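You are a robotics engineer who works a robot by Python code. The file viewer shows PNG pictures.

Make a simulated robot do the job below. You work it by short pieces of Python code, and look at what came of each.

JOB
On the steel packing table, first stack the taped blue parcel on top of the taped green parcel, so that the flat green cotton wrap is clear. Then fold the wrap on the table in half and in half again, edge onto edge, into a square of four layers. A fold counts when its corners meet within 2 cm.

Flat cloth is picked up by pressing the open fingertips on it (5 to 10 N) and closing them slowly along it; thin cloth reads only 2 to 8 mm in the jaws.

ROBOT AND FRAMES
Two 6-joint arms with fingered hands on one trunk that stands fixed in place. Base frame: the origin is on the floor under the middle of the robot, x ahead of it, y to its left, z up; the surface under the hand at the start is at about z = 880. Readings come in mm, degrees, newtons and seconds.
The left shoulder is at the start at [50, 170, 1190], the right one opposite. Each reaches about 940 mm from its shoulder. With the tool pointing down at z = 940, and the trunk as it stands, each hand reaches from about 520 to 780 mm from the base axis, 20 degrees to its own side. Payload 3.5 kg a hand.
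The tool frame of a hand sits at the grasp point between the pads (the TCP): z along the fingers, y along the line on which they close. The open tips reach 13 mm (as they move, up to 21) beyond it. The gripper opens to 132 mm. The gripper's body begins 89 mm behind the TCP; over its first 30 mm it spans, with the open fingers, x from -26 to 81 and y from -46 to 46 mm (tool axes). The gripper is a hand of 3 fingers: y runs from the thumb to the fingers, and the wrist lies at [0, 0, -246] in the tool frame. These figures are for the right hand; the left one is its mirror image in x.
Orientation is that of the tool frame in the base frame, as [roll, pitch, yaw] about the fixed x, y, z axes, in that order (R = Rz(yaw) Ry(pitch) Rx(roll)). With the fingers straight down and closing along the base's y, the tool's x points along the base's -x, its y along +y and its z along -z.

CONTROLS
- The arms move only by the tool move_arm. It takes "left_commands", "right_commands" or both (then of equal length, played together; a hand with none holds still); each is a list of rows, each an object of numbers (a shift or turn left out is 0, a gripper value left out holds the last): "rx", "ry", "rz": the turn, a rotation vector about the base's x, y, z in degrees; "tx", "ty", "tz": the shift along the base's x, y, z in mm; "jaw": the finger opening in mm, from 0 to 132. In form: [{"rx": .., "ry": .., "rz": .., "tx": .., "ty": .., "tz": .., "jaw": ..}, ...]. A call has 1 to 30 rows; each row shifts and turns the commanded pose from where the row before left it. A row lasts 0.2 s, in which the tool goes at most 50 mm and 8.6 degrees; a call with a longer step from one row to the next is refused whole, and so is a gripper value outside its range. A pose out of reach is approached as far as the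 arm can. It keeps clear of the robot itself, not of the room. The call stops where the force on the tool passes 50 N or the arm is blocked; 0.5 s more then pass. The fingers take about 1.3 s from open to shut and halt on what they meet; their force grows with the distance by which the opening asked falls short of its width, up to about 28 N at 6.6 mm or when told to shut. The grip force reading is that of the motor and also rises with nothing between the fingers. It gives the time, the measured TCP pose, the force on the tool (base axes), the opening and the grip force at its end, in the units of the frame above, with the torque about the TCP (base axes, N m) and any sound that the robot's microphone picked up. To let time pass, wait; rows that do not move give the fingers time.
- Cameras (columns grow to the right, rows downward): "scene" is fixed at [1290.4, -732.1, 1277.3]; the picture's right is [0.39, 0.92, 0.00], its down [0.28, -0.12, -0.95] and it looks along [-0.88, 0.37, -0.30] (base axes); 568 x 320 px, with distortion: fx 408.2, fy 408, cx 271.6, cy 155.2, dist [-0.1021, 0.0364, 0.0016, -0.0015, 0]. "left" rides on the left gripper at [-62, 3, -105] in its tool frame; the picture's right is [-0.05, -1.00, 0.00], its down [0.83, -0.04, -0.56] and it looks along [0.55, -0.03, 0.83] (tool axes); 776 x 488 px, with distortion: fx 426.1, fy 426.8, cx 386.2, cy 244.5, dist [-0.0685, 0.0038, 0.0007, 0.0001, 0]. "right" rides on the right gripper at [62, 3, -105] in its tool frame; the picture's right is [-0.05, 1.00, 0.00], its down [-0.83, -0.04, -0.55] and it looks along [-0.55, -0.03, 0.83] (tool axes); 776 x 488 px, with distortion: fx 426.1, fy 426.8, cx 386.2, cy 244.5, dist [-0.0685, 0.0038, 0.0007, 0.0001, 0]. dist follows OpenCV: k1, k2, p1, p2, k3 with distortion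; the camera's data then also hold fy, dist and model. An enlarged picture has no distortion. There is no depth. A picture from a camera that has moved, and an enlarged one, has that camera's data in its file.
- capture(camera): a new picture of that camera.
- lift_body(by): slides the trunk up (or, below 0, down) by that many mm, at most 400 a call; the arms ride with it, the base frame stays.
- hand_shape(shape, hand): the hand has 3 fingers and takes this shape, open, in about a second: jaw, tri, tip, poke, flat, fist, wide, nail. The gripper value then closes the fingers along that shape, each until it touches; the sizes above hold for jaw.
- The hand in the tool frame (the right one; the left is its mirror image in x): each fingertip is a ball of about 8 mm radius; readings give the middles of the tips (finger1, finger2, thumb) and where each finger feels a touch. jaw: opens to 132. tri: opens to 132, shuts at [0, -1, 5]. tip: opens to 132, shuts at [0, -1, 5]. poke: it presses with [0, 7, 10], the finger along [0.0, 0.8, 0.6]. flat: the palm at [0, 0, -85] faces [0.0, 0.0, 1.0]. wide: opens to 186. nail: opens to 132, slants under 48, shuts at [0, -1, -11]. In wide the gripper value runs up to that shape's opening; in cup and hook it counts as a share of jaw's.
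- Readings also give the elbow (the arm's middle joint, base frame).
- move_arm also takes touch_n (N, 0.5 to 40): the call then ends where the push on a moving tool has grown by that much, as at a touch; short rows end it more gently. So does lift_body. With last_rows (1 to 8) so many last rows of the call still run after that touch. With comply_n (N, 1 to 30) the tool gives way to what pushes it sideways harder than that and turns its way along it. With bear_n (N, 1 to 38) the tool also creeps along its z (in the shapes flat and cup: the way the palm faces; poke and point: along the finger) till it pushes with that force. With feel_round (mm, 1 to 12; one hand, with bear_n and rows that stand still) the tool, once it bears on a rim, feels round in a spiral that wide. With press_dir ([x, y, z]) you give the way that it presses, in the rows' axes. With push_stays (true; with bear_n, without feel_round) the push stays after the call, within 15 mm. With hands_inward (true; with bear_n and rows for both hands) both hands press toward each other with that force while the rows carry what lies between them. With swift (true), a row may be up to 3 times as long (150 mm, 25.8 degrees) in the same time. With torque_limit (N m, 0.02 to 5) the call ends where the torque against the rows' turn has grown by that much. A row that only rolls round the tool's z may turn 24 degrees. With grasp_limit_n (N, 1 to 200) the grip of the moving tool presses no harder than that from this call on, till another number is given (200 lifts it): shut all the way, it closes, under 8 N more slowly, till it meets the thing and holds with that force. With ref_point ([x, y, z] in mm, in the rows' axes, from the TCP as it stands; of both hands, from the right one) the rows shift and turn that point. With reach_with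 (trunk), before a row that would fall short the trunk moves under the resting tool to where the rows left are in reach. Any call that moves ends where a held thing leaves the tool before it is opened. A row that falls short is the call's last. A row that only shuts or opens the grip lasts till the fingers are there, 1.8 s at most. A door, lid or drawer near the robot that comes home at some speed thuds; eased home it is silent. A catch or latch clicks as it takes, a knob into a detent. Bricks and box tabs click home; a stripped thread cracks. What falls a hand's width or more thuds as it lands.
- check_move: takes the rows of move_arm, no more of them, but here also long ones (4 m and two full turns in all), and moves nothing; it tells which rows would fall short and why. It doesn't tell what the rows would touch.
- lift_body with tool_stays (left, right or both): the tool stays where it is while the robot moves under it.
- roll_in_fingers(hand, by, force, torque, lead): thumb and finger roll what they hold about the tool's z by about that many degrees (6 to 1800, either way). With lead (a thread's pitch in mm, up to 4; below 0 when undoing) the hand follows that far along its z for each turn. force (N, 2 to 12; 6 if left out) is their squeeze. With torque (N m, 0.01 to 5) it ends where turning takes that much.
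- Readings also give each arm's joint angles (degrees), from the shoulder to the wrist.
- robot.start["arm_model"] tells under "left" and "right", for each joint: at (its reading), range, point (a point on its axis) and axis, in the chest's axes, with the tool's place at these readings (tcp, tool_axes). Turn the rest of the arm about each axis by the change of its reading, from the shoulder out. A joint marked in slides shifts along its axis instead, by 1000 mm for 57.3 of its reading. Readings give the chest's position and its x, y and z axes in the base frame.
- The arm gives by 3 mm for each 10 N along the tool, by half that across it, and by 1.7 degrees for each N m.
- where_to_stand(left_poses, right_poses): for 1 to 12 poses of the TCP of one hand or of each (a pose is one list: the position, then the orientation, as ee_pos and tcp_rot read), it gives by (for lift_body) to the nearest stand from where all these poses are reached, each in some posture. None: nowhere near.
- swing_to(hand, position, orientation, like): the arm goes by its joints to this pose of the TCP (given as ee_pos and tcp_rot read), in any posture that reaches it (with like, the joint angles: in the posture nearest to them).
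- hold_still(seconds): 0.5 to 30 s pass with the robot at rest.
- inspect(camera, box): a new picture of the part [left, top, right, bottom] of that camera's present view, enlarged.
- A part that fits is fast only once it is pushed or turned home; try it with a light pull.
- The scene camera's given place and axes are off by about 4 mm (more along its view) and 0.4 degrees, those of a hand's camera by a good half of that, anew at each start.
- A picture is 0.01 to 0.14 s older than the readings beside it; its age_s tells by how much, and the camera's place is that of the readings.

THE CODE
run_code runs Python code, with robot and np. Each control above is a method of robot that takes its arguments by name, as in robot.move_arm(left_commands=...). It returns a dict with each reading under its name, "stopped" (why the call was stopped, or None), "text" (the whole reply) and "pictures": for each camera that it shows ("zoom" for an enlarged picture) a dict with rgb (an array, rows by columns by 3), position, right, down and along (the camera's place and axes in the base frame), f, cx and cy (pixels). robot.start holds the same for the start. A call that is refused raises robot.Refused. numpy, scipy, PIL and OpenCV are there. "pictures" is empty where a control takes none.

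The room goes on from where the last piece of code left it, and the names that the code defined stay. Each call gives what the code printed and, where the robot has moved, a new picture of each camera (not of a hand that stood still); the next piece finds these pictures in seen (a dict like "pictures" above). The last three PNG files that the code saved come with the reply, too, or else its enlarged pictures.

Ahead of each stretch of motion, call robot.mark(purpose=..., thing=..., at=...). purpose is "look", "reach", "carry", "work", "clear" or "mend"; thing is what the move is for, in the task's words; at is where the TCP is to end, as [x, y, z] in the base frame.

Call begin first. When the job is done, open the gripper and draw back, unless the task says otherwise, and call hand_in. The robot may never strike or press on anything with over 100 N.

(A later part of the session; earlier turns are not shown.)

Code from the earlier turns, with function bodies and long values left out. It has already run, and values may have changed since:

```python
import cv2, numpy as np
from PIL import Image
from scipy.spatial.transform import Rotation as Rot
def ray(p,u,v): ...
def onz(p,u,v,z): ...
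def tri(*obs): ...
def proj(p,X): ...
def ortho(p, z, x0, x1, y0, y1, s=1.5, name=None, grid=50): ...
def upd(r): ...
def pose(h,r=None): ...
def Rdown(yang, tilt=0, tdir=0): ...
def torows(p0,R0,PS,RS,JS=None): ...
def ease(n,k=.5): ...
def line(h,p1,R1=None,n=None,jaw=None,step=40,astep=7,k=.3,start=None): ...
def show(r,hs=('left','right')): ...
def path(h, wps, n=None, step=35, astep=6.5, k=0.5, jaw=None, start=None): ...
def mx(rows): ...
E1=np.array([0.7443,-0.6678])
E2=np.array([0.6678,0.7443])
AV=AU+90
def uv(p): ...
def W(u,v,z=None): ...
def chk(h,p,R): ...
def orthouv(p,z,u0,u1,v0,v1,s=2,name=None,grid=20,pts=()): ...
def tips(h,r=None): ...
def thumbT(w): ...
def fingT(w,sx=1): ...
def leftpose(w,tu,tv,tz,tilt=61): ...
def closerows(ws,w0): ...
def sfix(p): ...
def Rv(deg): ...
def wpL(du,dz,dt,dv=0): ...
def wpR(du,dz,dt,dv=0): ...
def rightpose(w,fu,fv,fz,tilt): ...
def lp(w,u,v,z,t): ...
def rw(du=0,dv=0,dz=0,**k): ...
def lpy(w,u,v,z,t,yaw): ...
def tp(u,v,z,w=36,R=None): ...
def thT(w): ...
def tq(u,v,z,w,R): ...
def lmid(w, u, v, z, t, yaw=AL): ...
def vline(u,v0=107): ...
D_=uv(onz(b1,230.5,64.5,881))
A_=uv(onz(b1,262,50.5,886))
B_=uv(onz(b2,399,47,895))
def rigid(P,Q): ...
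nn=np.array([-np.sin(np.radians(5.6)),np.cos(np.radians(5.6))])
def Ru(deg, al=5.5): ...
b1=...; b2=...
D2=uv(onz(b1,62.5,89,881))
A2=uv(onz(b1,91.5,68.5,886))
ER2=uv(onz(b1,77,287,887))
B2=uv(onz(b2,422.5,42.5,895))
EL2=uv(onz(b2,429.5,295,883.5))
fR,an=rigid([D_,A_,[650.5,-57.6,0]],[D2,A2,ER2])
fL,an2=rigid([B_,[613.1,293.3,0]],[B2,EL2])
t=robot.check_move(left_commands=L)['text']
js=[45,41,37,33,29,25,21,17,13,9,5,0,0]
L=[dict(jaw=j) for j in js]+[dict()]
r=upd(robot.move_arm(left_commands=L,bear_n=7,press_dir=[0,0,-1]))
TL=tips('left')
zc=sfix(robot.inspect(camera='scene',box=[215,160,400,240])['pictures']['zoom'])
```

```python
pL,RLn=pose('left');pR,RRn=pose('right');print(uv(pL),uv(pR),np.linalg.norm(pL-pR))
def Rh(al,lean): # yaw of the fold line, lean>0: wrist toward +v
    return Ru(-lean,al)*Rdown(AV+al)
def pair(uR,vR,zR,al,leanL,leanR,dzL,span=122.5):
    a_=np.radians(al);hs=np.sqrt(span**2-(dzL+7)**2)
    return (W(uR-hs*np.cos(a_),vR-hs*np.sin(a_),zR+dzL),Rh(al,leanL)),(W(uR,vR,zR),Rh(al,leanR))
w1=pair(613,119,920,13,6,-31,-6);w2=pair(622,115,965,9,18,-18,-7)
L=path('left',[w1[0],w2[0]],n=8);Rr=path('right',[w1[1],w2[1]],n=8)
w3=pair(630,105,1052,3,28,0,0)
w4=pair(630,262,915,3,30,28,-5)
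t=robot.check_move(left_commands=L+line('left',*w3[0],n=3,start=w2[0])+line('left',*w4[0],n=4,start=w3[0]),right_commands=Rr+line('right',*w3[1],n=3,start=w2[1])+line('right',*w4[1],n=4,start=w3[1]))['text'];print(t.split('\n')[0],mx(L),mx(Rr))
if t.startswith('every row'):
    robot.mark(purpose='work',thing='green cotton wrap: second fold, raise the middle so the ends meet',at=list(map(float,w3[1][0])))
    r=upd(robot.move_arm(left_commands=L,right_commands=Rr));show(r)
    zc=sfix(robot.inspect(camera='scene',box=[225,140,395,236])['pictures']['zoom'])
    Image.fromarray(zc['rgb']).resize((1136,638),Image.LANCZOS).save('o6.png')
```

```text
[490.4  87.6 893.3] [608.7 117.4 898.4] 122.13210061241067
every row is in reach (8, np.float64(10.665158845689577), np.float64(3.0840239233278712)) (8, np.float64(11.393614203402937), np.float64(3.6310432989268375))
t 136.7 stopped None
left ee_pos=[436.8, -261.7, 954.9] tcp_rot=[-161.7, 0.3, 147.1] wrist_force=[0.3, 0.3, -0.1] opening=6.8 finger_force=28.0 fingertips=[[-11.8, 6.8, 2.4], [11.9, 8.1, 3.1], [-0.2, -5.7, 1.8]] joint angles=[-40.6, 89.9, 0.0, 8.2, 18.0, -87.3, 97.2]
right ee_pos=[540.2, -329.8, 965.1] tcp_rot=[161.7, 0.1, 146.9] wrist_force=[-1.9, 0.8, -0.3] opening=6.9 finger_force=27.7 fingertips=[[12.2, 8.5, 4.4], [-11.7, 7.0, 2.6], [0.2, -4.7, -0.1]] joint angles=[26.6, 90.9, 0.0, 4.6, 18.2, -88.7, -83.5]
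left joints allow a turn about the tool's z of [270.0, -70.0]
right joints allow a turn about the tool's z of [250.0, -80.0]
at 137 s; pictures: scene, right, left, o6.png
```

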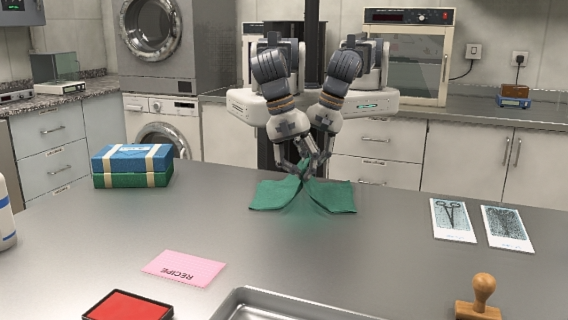

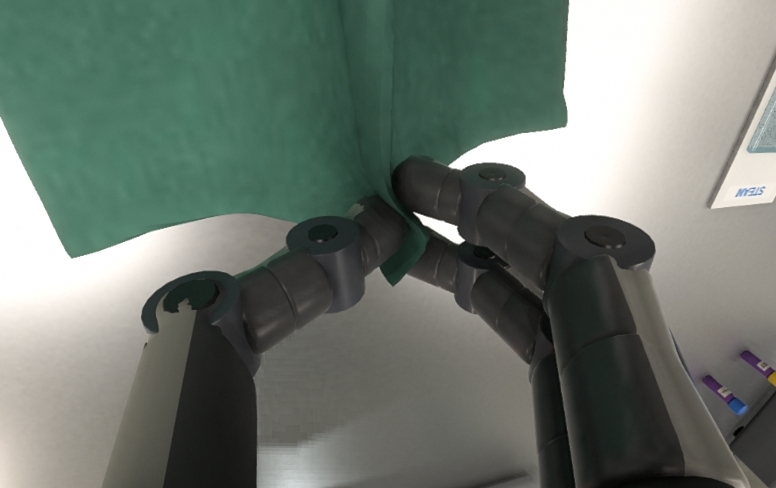

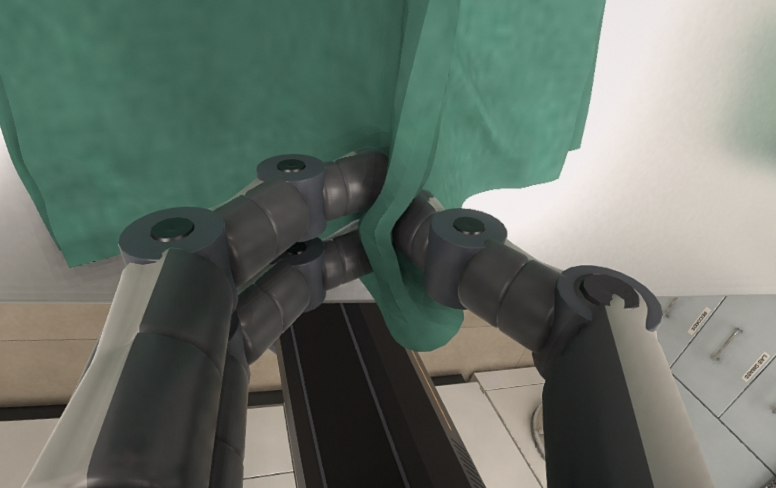

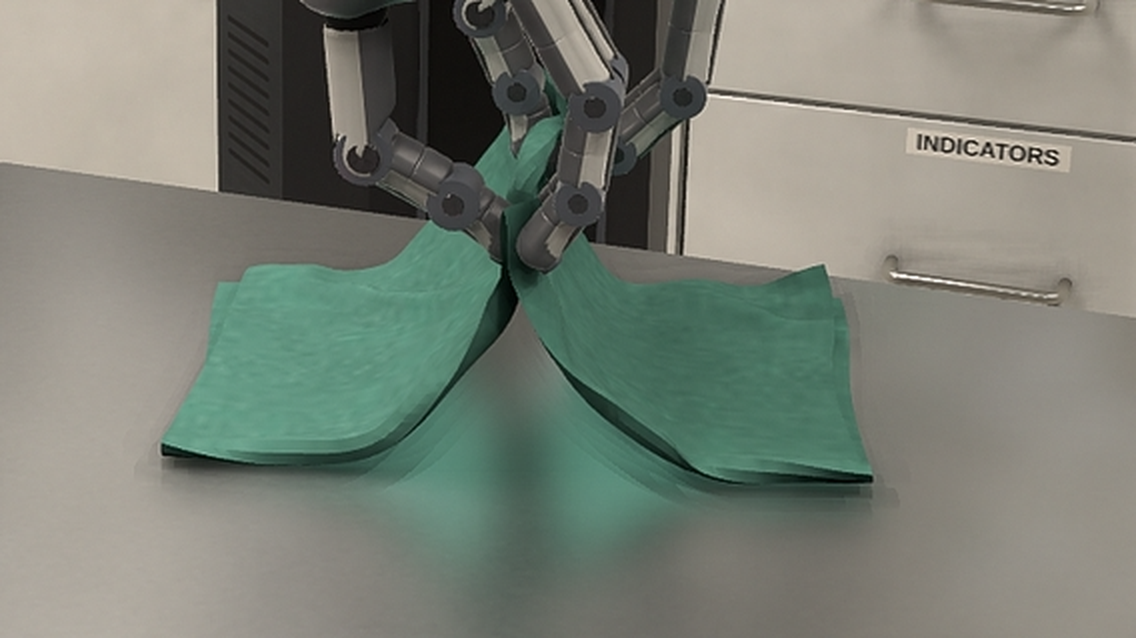

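```python
w3=pair(630,105,1052,3,28,0,0)
L=path('left',[w3[0]],n=9);Rr=path('right',[w3[1]],n=9)
t=robot.check_move(left_commands=L,right_commands=Rr)['text'];print(t.split('\n')[0],mx(L),mx(Rr))
if t.startswith('every row'):
    r=upd(robot.move_arm(left_commands=L,right_commands=Rr));show(r)
    zc=sfix(robot.inspect(camera='scene',box=[215,125,395,226])['pictures']['zoom'])
    b1=sfix(robot.inspect(camera='scene',box=[268,172,338,212])['pictures']['zoom'])
    Image.fromarray(zc['rgb']).resize((1136,638),Image.LANCZOS).save('o6.png');Image.fromarray(b1['rgb']).resize((1136,638),Image.LANCZOS).save('o5.png')
```

```text
every row is in reach (9, np.float64(13.873549193257752), np.float64(1.6257923641829901)) (9, np.float64(12.506627468960382), np.float64(2.7329019877193845))
t 139.0 stopped None
left ee_pos=[444.0, -267.5, 1052.0] tcp_rot=[-151.9, -0.1, 141.1] wrist_force=[-0.1, 1.0, 0.1] opening=6.7 finger_force=28.0 fingertips=[[-11.4, 5.9, 2.5], [11.9, 8.1, 3.1], [-0.2, -5.7, 1.8]] joint angles=[-36.6, 97.8, 0.0, 9.5, 28.3, -98.0, 91.6]
right ee_pos=[539.8, -341.8, 1049.8] tcp_rot=[180.0, -0.1, 141.0] wrist_force=[-0.2, 0.4, 0.3] opening=6.9 finger_force=27.9 fingertips=[[12.2, 8.5, 4.4], [-11.7, 7.0, 2.6], [0.2, -4.7, -0.1]] joint angles=[19.3, 101.7, 0.0, 6.3, 0.0, -101.8, -70.4]
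left joints allow a turn about the tool's z of [260.0, -80.0]
right joints allow a turn about the tool's z of [240.0, -100.0]
at 139 s; pictures: scene, right, left, o6.png, o5.png
```

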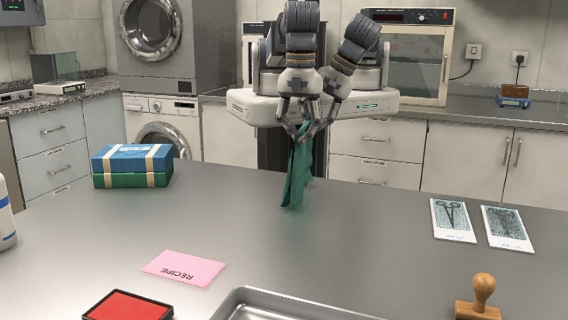

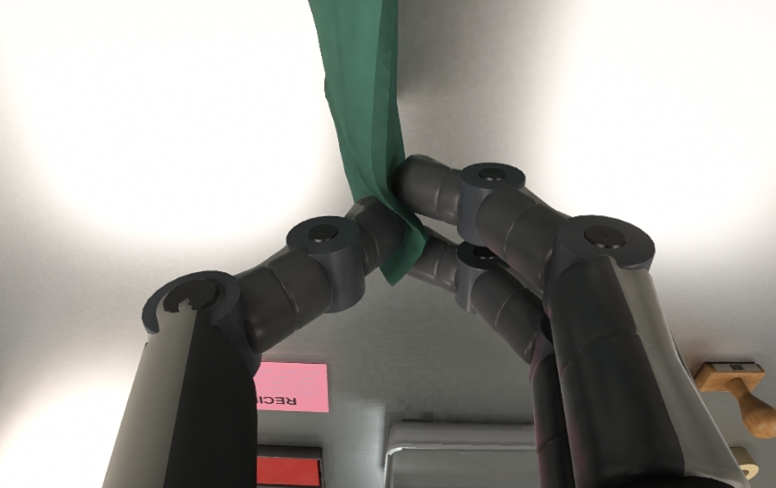

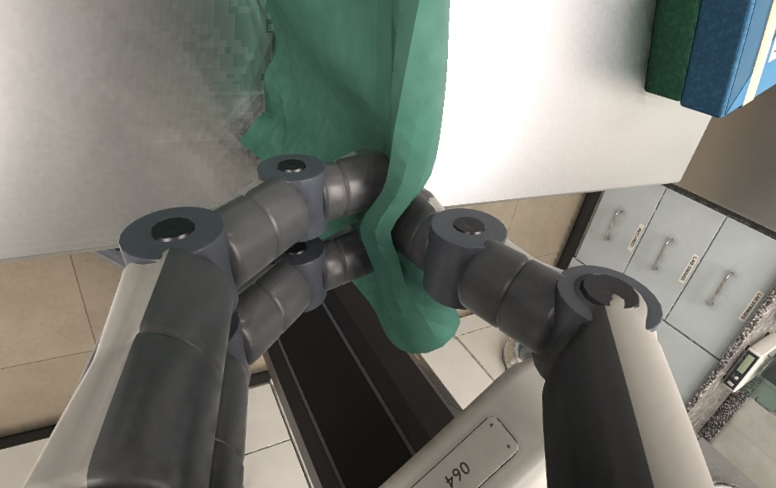

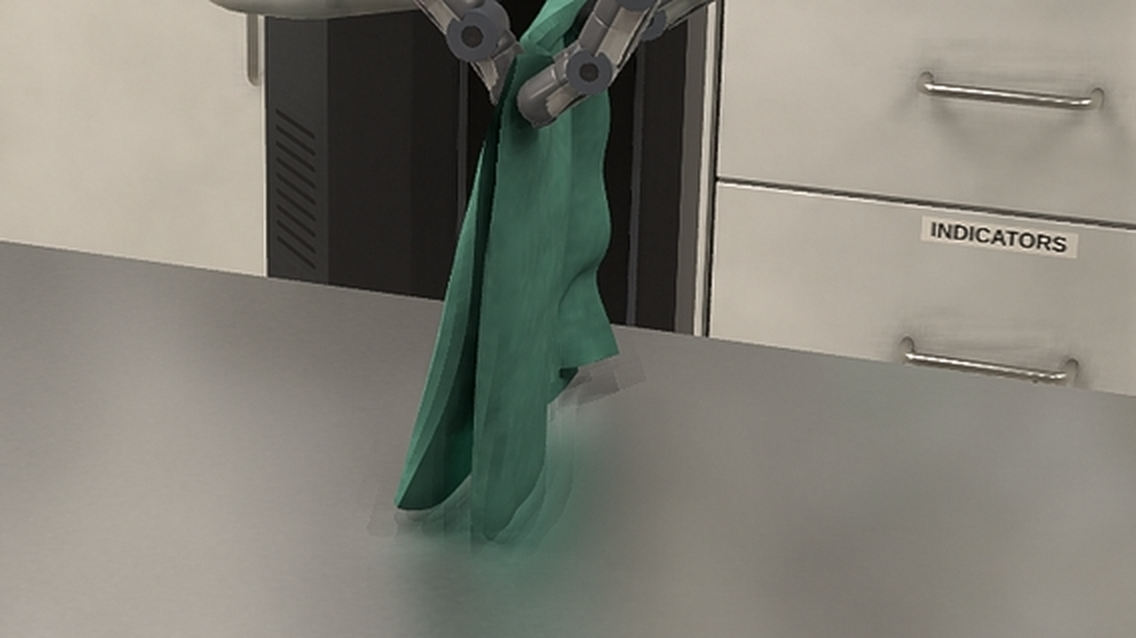

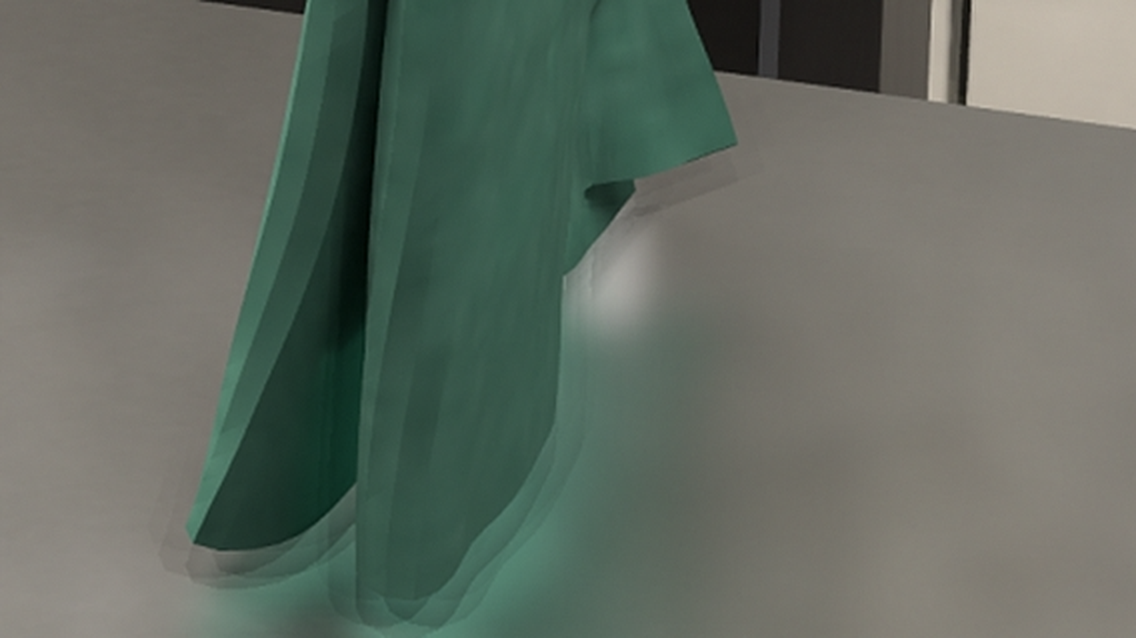

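```python
def onu(p,x,y,u_):
    o,d=ray(p,x,y);o=uv(o);d=uv(d);return o+d*(u_-o[0])/d[0]
for nme,q,us in [('ER',(96,270),(630,645,660)),('EL',(182,298),(630,645,660)),('EL2',(205,310),(630,645,660)),('B',(368,72),(455,470,485)),('C',(317,94),(455,470,485))]:
    print(nme,[onu(b1,*q,u_) for u_ in us])
pl=seen['left'];X,e=tri((pl,241,141),(b1,368,72));print('B',uv(X),e)
zl=robot.inspect(camera='left',box=[200,0,440,190])['pictures']['zoom']
```

```text
ER [array([630. ,  63.2, 882.2]), array([645. ,  68. , 889.4]), array([660. ,  72.8, 896.7])]
EL [array([630. ,  89.2, 877.3]), array([645. ,  93.5, 884.6]), array([660. ,  97.8, 891.9])]
EL2 [array([630. ,  96.1, 874.6]), array([645. , 100.3, 881.9]), array([660. , 104.4, 889.3])]
B [array([455. , 102.2, 884.1]), array([470. , 105.6, 890. ]), array([485. , 108.9, 895.9])]
C [array([455.,  85., 874.]), array([470. ,  88.6, 880. ]), array([485. ,  92.2, 886.1])]
B [480.2 107.6 894. ] [0.2, 0.2]
at 141 s; pictures: 289_zoom.png
```

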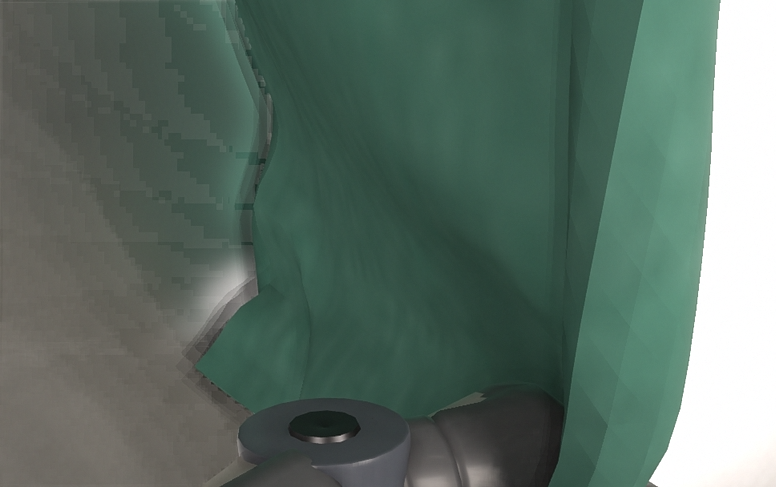

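```python
def pair2(uR,vR,zR,al,leanL,leanR,dzL):
    (pl_,Rl),(pr_,Rr_)=pair(uR,vR,zR,al,leanL,leanR,dzL)
    ang=np.degrees(np.arcsin((dzL+7)/122.5))-3.3 # keep the hands square to the sloping line
    a_=np.radians(AV+al);Q=Rot.from_rotvec(np.array([np.cos(a_),np.sin(a_),0])*np.radians(0.7*ang))
    return (pl_,Q*Rl),(pr_,Q*Rr_)
print(uv(Rot.from_rotvec(np.r_[E2,0]*0.1).apply(np.r_[E1,0])))
s1=pair2(636,122,1037,3,30,4,20);s2=pair2(638,150,1020,3,32,9,22)
L=path('left',[s1[0],s2[0]],n=8,k=.3);Rr=path('right',[s1[1],s2[1]],n=8,k=.3)
t=robot.check_move(left_commands=L,right_commands=Rr)['text'];print(t.split('\n')[0],mx(L),mx(Rr))
if t.startswith('every row'):
    robot.mark(purpose='work',thing='green cotton wrap: second fold, lay it down',at=list(map(float,W(625,285,915))))
    r=upd(robot.move_arm(left_commands=L,right_commands=Rr));show(r)
    b1=sfix(robot.inspect(camera='scene',box=[262,155,362,212])['pictures']['zoom'])
    Image.fromarray(b1['rgb']).resize((1136,638),Image.LANCZOS).save('o5.png')
```

```text
[ 1.  -0.  -0.1]
every row is in reach (8, np.float64(9.374531291407665), np.float64(1.8396164484172306)) (8, np.float64(9.755824645723074), np.float64(1.9898048433568505))
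t 142.7 stopped None
left ee_pos=[481.9, -238.7, 1042.8] tcp_rot=[-148.5, -7.6, 140.9] wrist_force=[0.2, -0.4, -0.5] opening=6.7 finger_force=27.7 fingertips=[[-11.4, 5.9, 2.5], [11.9, 8.1, 3.1], [-0.2, -5.7, 1.8]] joint angles=[-31.4, 95.6, 0.0, 11.9, 31.4, -105.1, 90.1]
right ee_pos=[573.9, -316.4, 1021.1] tcp_rot=[-171.2, -7.5, 141.6] wrist_force=[-0.5, -0.2, 0.4] opening=6.8 finger_force=27.8 fingertips=[[12.2, 8.5, 4.4], [-11.7, 7.0, 2.6], [0.2, -4.7, -0.1]] joint angles=[13.3, 97.1, 0.0, 9.8, -5.1, -107.4, -66.6]
left joints allow a turn about the tool's z of [260.0, -80.0]
right joints allow a turn about the tool's z of [230.0, -100.0]
at 143 s; pictures: scene, right, left, o5.png
```

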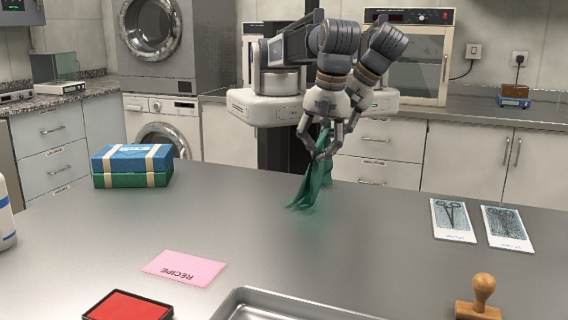

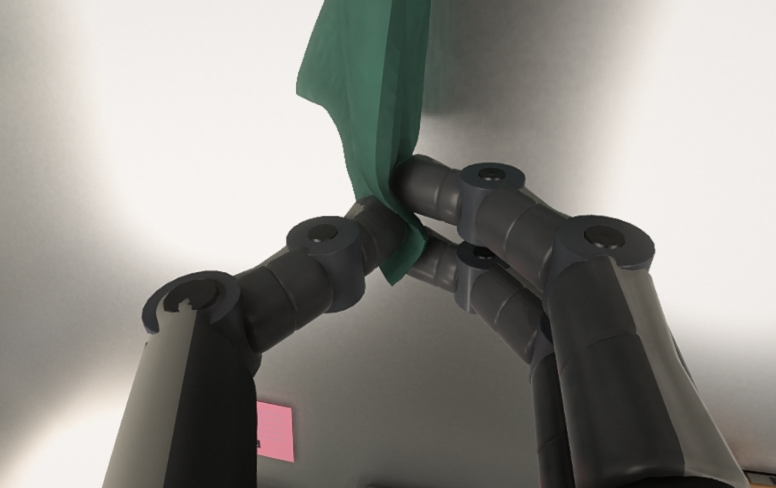

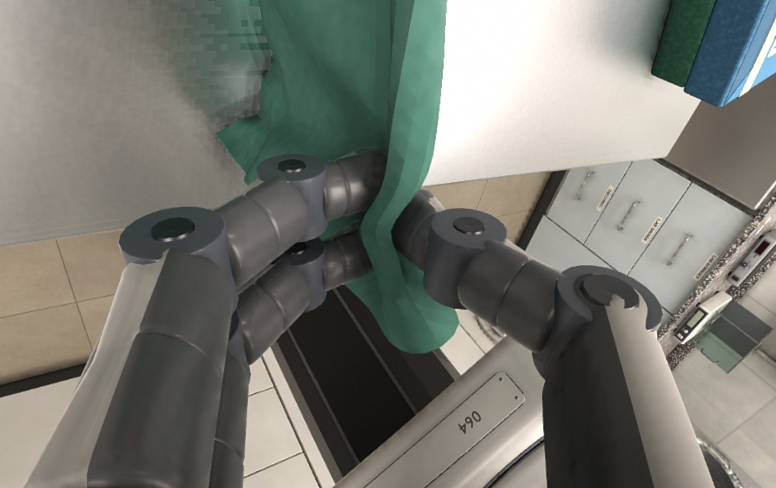

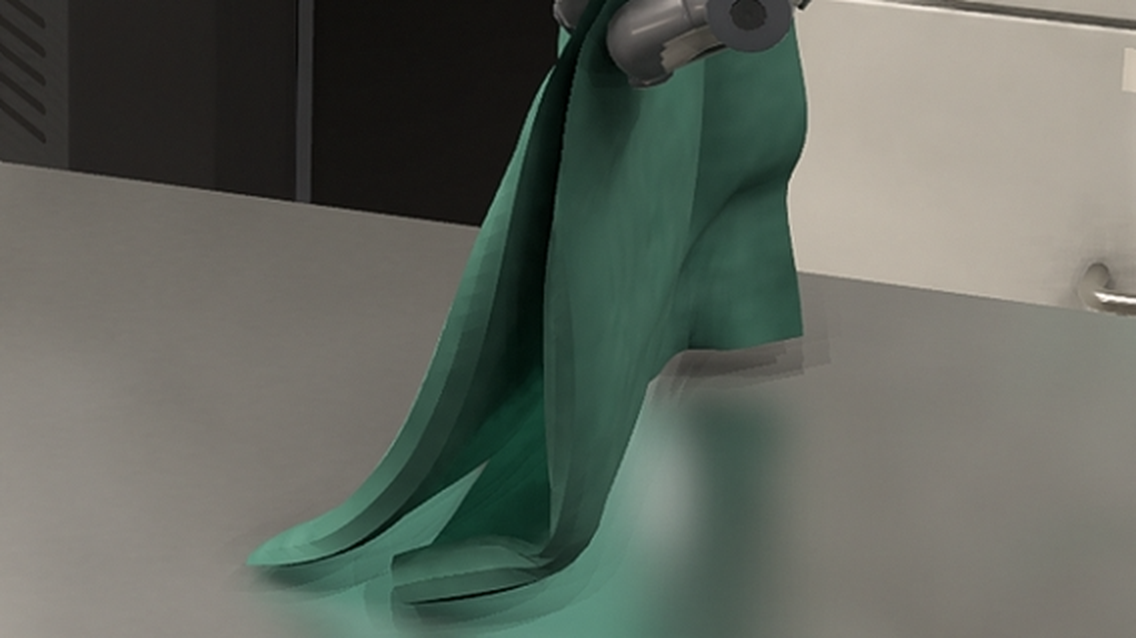

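```python
pl=seen['left'];X,e=tri((pl,217,131),(b1,401,167.5));print('B',uv(X),e)
X,e=tri((pl,258,116),(b1,343,175));print('kink',uv(X),e)
print('ER',uv(onz(b1,124,281,884)),'EL',uv(onz(b1,197,293,885)))
zl=robot.inspect(camera='left',box=[170,0,450,220])['pictures']['zoom']
```

```text
B [478.3 158.4 888.9] [0.4, 0.4]
kink [482.7 132.8 883.5] [0.1, 0.1]
ER [628.2  72.2 884. ] EL [631.8 104.4 885. ]
at 144 s; pictures: 294_zoom.png
```

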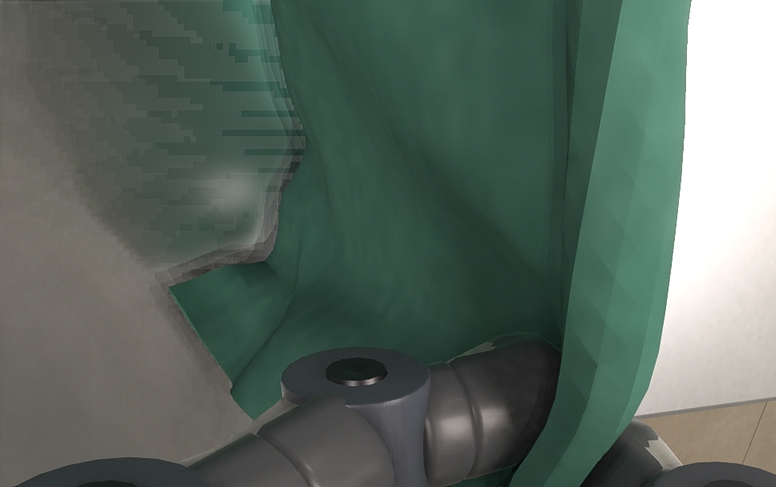

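```python
s3=pair2(625,166,1021,3,32,10,20)
L=path('left',[s3[0]],n=4,k=.3);Rr=path('right',[s3[1]],n=4,k=.3)
t=robot.check_move(left_commands=L,right_commands=Rr)['text'];print(t.split('\n')[0],mx(L),mx(Rr))
if t.startswith('every row'):
    r=upd(robot.move_arm(left_commands=L,right_commands=Rr));show(r)
    b1=sfix(robot.inspect(camera='scene',box=[268,155,368,212])['pictures']['zoom'])
    zl=robot.inspect(camera='left',box=[170,0,450,220])['pictures']['zoom']
    Image.fromarray(zl['rgb']).save('o4.png');Image.fromarray(b1['rgb']).resize((1136,638),Image.LANCZOS).save('o5.png')
```

```text
every row is in reach (4, np.float64(5.62782833990915), np.float64(0.321573683510814)) (4, np.float64(6.374696602133516), np.float64(0.4305353073532724))
t 145.1 stopped None
left ee_pos=[483.9, -218.8, 1040.5] tcp_rot=[-147.7, -6.6, 141.1] wrist_force=[0.3, -0.1, -0.5] opening=6.7 finger_force=28.2 fingertips=[[-11.4, 5.9, 2.5], [11.9, 8.1, 3.1], [-0.2, -5.7, 1.8]] joint angles=[-29.4, 95.3, 0.0, 11.2, 31.9, -105.1, 88.2]
right ee_pos=[577.2, -293.0, 1020.6] tcp_rot=[-169.8, -6.8, 141.0] wrist_force=[0.0, -0.2, 0.2] opening=6.8 finger_force=28.2 fingertips=[[12.2, 8.5, 4.4], [-11.7, 7.0, 2.6], [0.2, -4.7, -0.1]] joint angles=[10.4, 97.0, 0.0, 9.7, -6.0, -107.6, -63.3]
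left joints allow a turn about the tool's z of [260.0, -80.0]
right joints allow a turn about the tool's z of [230.0, -100.0]
at 145 s; pictures: scene, right, left, o4.png, o5.png
```

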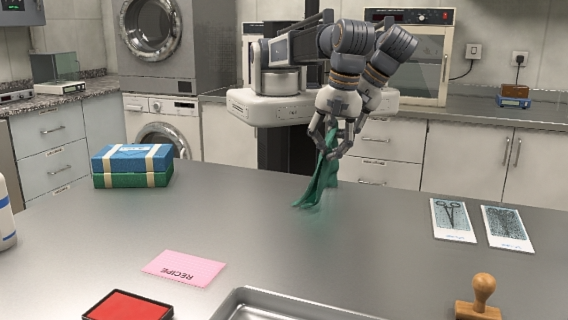

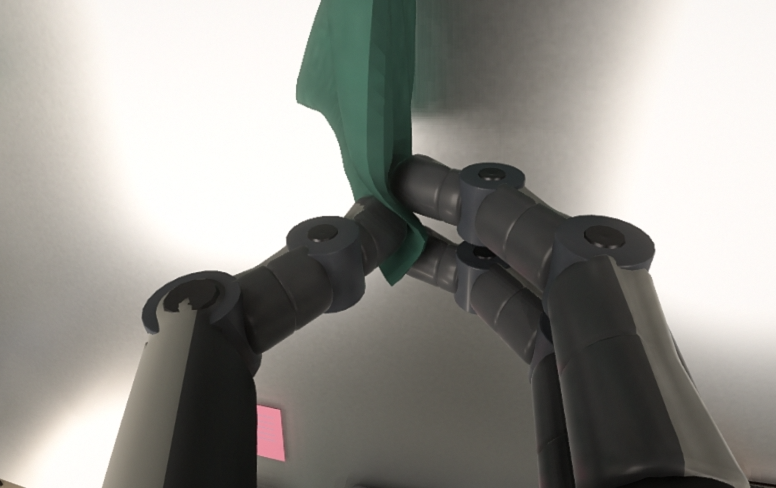

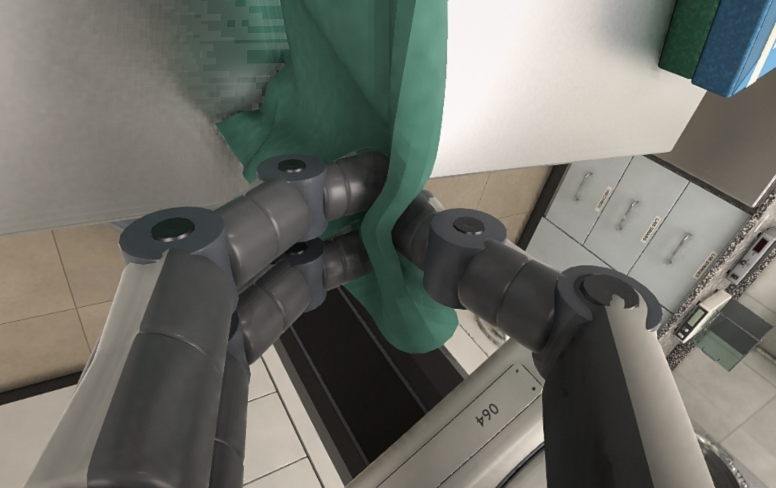

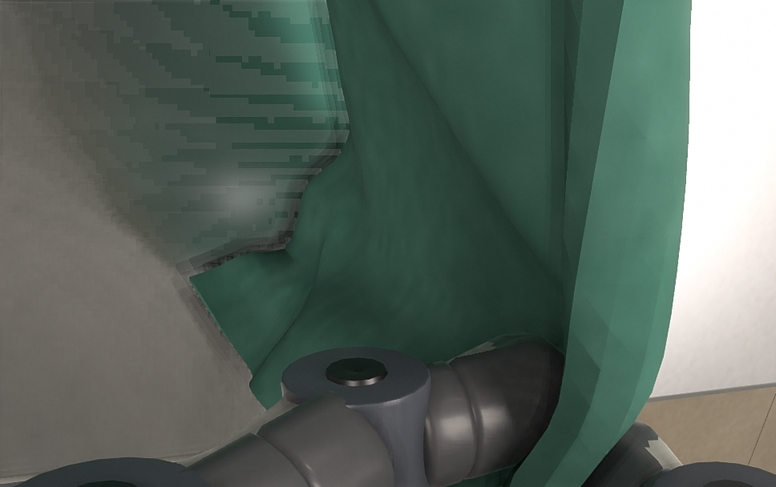

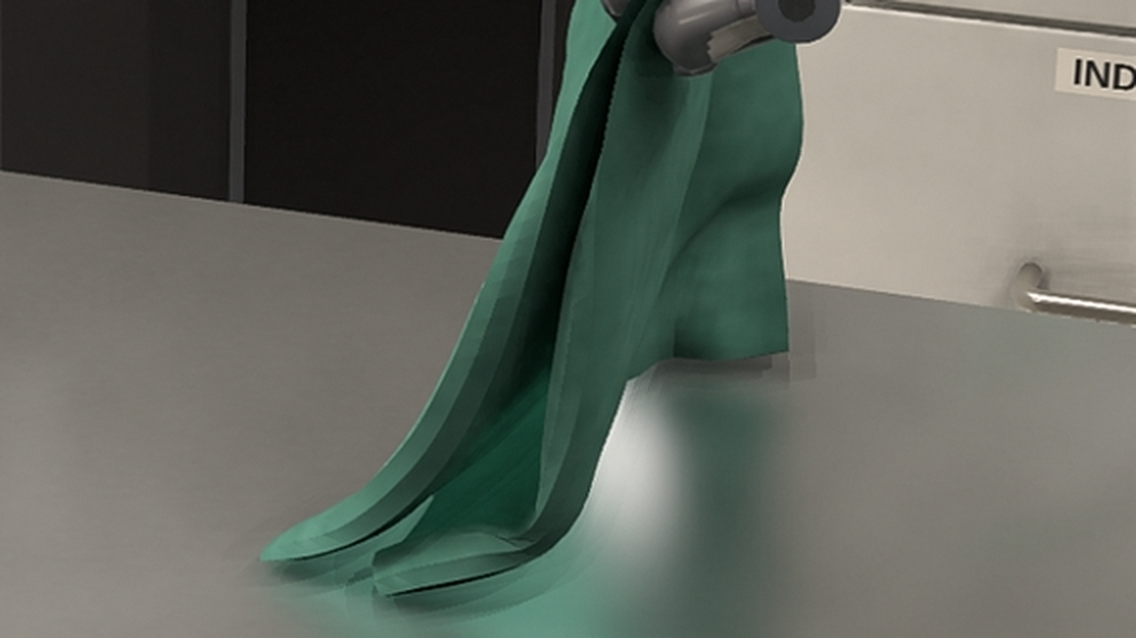

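```python
X,e=tri((zl,190,277),(b1,394,175));print('B',uv(X),e)
print([uv(onz(zl,*q,883)) for q in[(290,250),(305,185),(348,135),(328,3)]])
X,e=tri((zl,250,380),(b1,390,98));print('edge up',uv(X),e)
print('ER',uv(onz(b1,130,279,884)),'EL',uv(onz(b1,188,292,885)))
print(uv(pose('left')[0]),uv(pose('right')[0]))
```

```text
B [475.3 170.9 885.5] [0.1, 0.1]
[array([479.8, 143.9, 883. ]), array([497. , 139.5, 883. ]), array([509.5, 127.9, 883. ]), array([539.3, 133.3, 883. ])]
edge up [461.9 165.6 917.8] [0.7, 0.7]
ER [621.   87.1 884. ] EL [627.6 113.7 885. ]
[ 506.3  160.3 1040.5] [ 625.3  167.4 1020.6]
at 145 s; pictures: none, as the robot has not moved
```

```python
s4=pair2(600,168,1022,3,32,10,25);s5=pair2(556,172,1021,3,32,10,24)
L=path('left',[s4[0],s5[0]],n=8,k=.5);Rr=path('right',[s4[1],s5[1]],n=8,k=.5)
t=robot.check_move(left_commands=L,right_commands=Rr)['text'];print(t.split('\n')[0],mx(L),mx(Rr))
if t.startswith('every row'):
    r=upd(robot.move_arm(left_commands=L,right_commands=Rr));show(r)
    b1=sfix(robot.inspect(camera='scene',box=[276,146,376,203])['pictures']['zoom'])
    zl=robot.inspect(camera='left',box=[170,0,450,220])['pictures']['zoom']
    Image.fromarray(zl['rgb']).save('o4.png');Image.fromarray(b1['rgb']).resize((1136,638),Image.LANCZOS).save('o5.png')
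```

```text
every row is in reach (8, np.float64(10.953456366180006), np.float64(0.680017808456532)) (8, np.float64(10.99143331188384), np.float64(0.5927214865984077))
t 148.1 stopped None
left ee_pos=[435.3, -166.8, 1046.0] tcp_rot=[-148.0, -7.7, 141.2] wrist_force=[0.6, -0.3, -0.5] opening=6.7 finger_force=27.8 fingertips=[[-11.4, 5.9, 2.5], [11.9, 8.1, 3.1], [-0.2, -5.7, 1.8]] joint angles=[-27.4, 96.5, 0.0, 7.7, 31.5, -108.1, 87.7]
right ee_pos=[528.5, -241.5, 1022.1] tcp_rot=[-170.1, -7.8, 140.9] wrist_force=[0.1, 0.3, 0.0] opening=6.8 finger_force=27.7 fingertips=[[12.2, 8.5, 4.4], [-11.7, 7.0, 2.6], [0.2, -4.7, -0.1]] joint angles=[6.4, 97.8, 0.0, 6.8, -4.5, -109.6, -59.1]
left joints allow a turn about the tool's z of [260.0, -80.0]
right joints allow a turn about the tool's z of [230.0, -110.0]
at 148 s; pictures: scene, right, left, o4.png, o5.png
```

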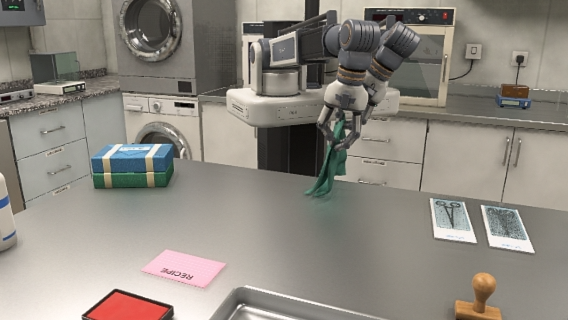

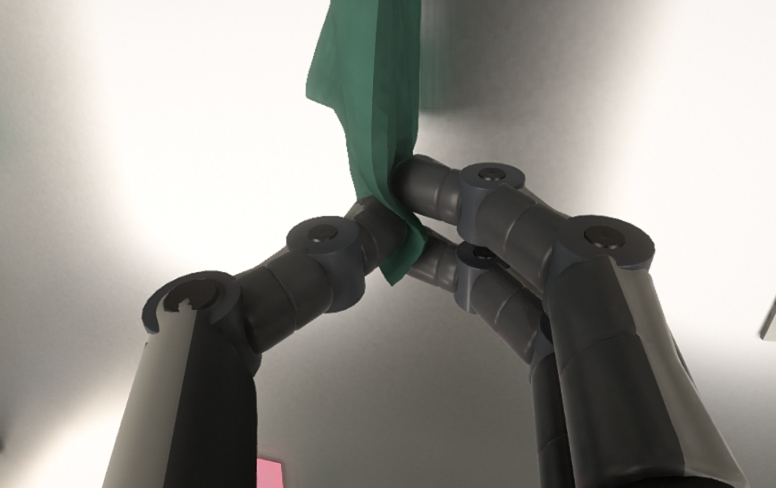

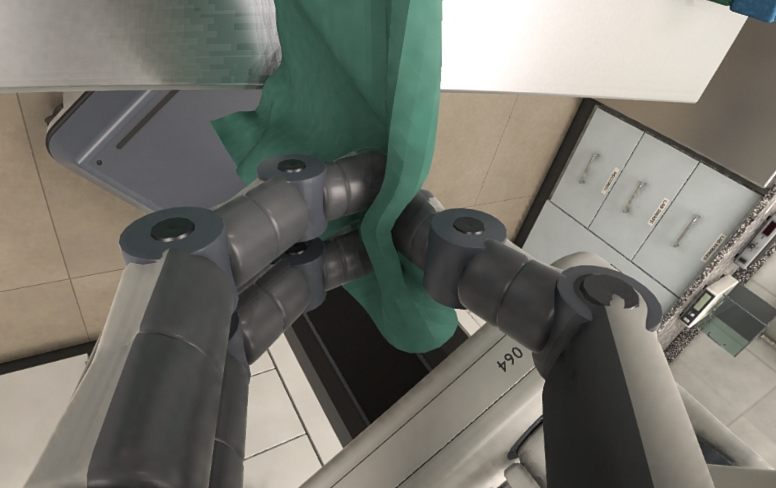

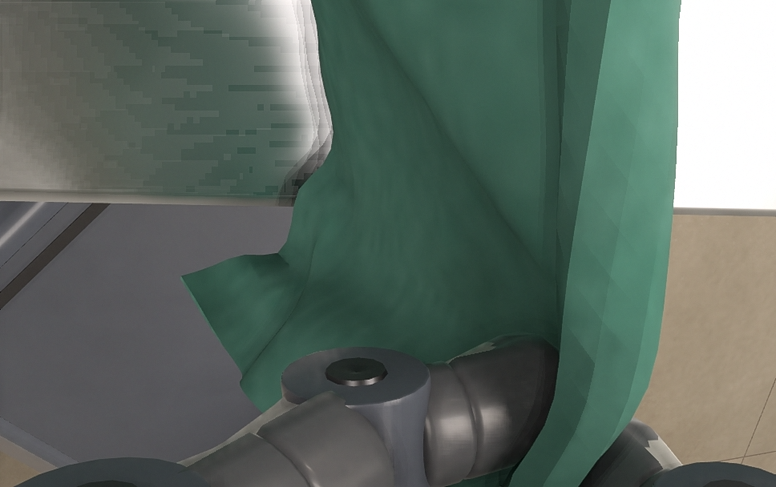

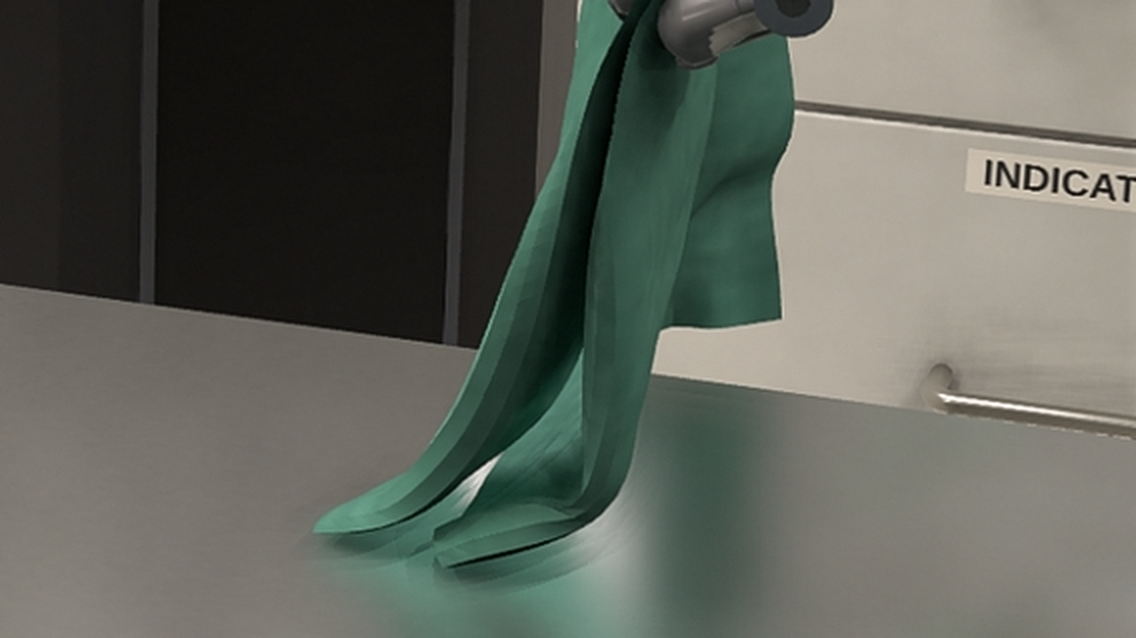

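```python
s6=pair2(557,198,1006,3,32,13,20);s7=pair2(559,226,988,3,32,16,12)
L=path('left',[s6[0],s7[0]],n=8,k=.4);Rr=path('right',[s6[1],s7[1]],n=8,k=.4)
t=robot.check_move(left_commands=L,right_commands=Rr)['text'];print(t.split('\n')[0],mx(L),mx(Rr))
if t.startswith('every row'):
    r=upd(robot.move_arm(left_commands=L,right_commands=Rr));show(r)
    b1=sfix(robot.inspect(camera='scene',box=[290,150,390,207])['pictures']['zoom'])
    zl=robot.inspect(camera='left',box=[190,0,500,240])['pictures']['zoom']
    Image.fromarray(zl['rgb']).save('o4.png');Image.fromarray(b1['rgb']).resize((1136,638),Image.LANCZOS).save('o5.png')
```

```text
every row is in reach (8, np.float64(10.649955662939355), np.float64(0.7457683477293349)) (8, np.float64(9.547562138171699), np.float64(1.149369748781456))
t 151.1 stopped None
left ee_pos=[473.1, -131.2, 998.0] tcp_rot=[-148.1, -4.0, 141.1] wrist_force=[1.1, -0.3, 0.6] opening=6.7 finger_force=27.7 fingertips=[[-11.4, 5.9, 2.5], [11.9, 8.1, 3.1], [-0.2, -5.7, 1.8]] joint angles=[-22.0, 91.7, 0.0, 7.8, 30.2, -103.6, 78.4]
right ee_pos=[567.2, -206.7, 987.5] tcp_rot=[-163.8, -3.9, 141.0] wrist_force=[-0.8, 0.4, -0.7] opening=6.8 finger_force=28.1 fingertips=[[12.0, 6.8, 4.1], [-11.7, 7.0, 2.6], [0.2, -4.7, -0.1]] joint angles=[-0.8, 93.4, 0.0, 8.8, -10.5, -106.6, -52.7]
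left joints allow a turn about the tool's z of [250.0, -90.0]
right joints allow a turn about the tool's z of [220.0, -120.0]
at 151 s; pictures: scene, right, left, o4.png, o5.png
```

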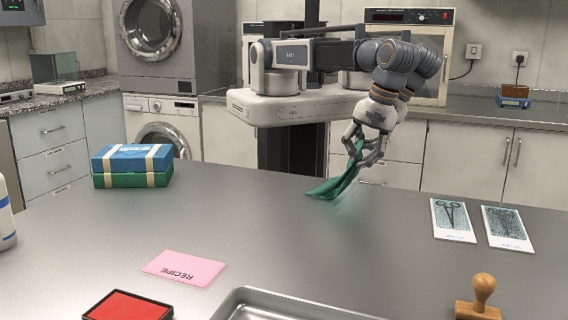

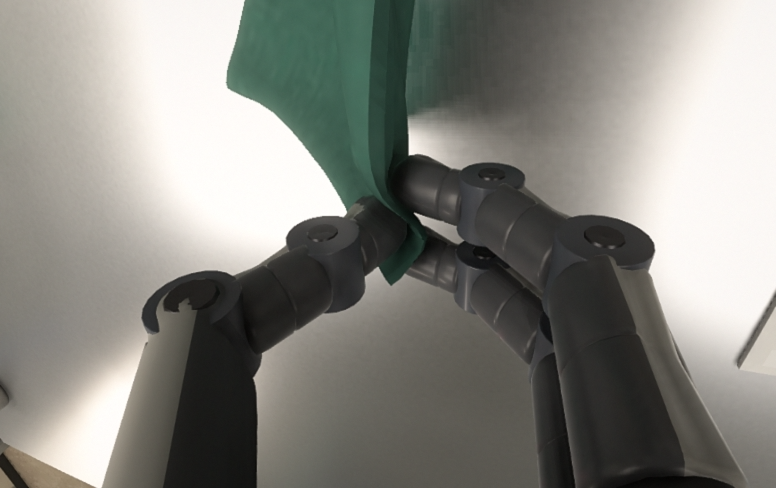

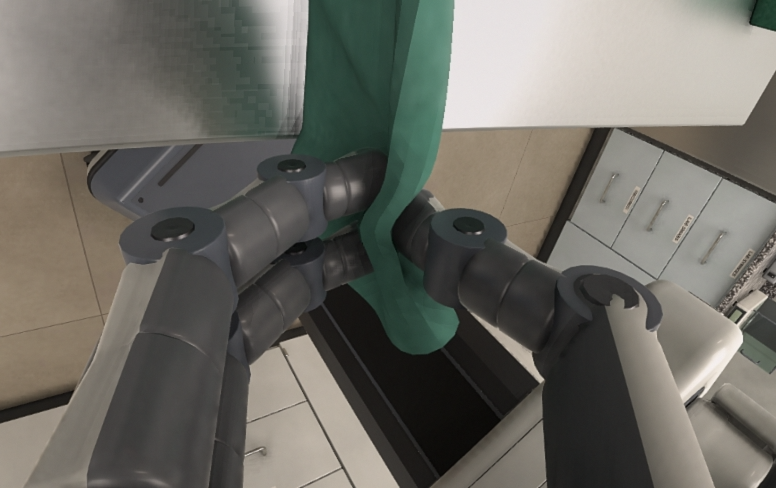

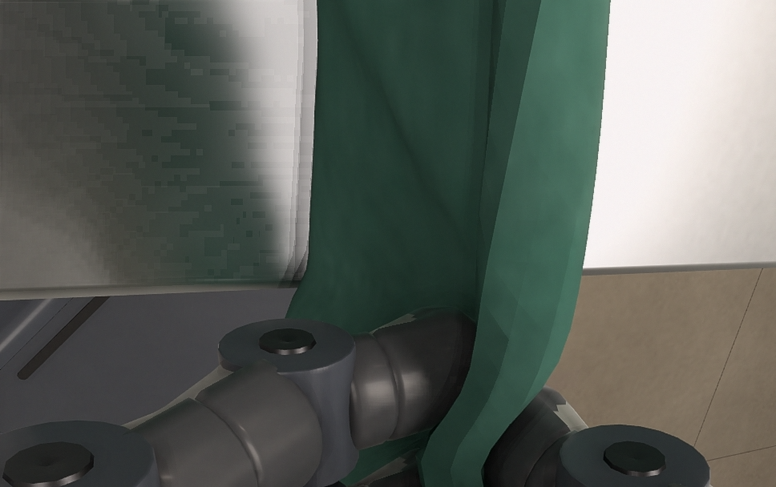

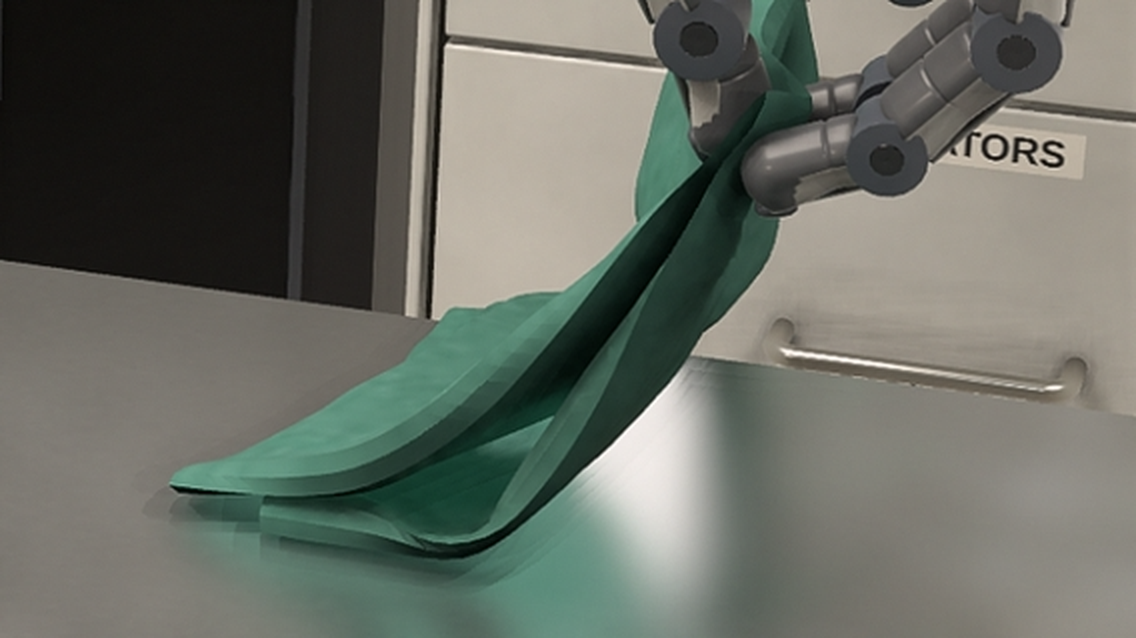

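```python
print('ER',uv(onz(b1,85,243,887)),'EL',uv(onz(b1,131,260,884)))
s8=pair2(563,254,984,3,32,18,4)
L=path('left',[s8[0]],n=5,k=.3);Rr=path('right',[s8[1]],n=5,k=.3)
t=robot.check_move(left_commands=L,right_commands=Rr)['text'];print(t.split('\n')[0],mx(L),mx(Rr))
if t.startswith('every row'):
    r=upd(robot.move_arm(left_commands=L,right_commands=Rr));show(r)
    b1=sfix(robot.inspect(camera='scene',box=[298,152,398,209])['pictures']['zoom'])
    Image.fromarray(b1['rgb']).resize((1136,638),Image.LANCZOS).save('o5.png')
```

```text
ER [552.5 102.6 887. ] EL [557.5 124.6 884. ]
every row is in reach (5, np.float64(7.2153565606166845), np.float64(0.6295937786051441)) (5, np.float64(6.840705815579371), np.float64(0.737543911933539))
t 152.6 stopped None
left ee_pos=[494.0, -110.2, 987.8] tcp_rot=[-147.8, -1.4, 141.1] wrist_force=[0.1, 0.5, 0.4] opening=6.7 finger_force=28.1 fingertips=[[-11.4, 5.9, 2.5], [11.9, 8.1, 3.1], [-0.2, -5.7, 1.8]] joint angles=[-18.8, 90.7, 0.0, 8.0, 30.3, -102.2, 73.9]
right ee_pos=[588.7, -185.8, 983.8] tcp_rot=[-162.0, -1.2, 141.3] wrist_force=[-0.4, 1.0, 0.7] opening=6.8 finger_force=28.1 fingertips=[[12.0, 6.8, 4.1], [-11.7, 7.0, 2.6], [0.2, -4.7, -0.1]] joint angles=[-3.9, 92.7, 0.0, 9.7, -12.8, -105.5, -49.6]
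left joints allow a turn about the tool's z of [240.0, -90.0]
right joints allow a turn about the tool's z of [220.0, -120.0]
at 153 s; pictures: scene, right, left, o5.png
```

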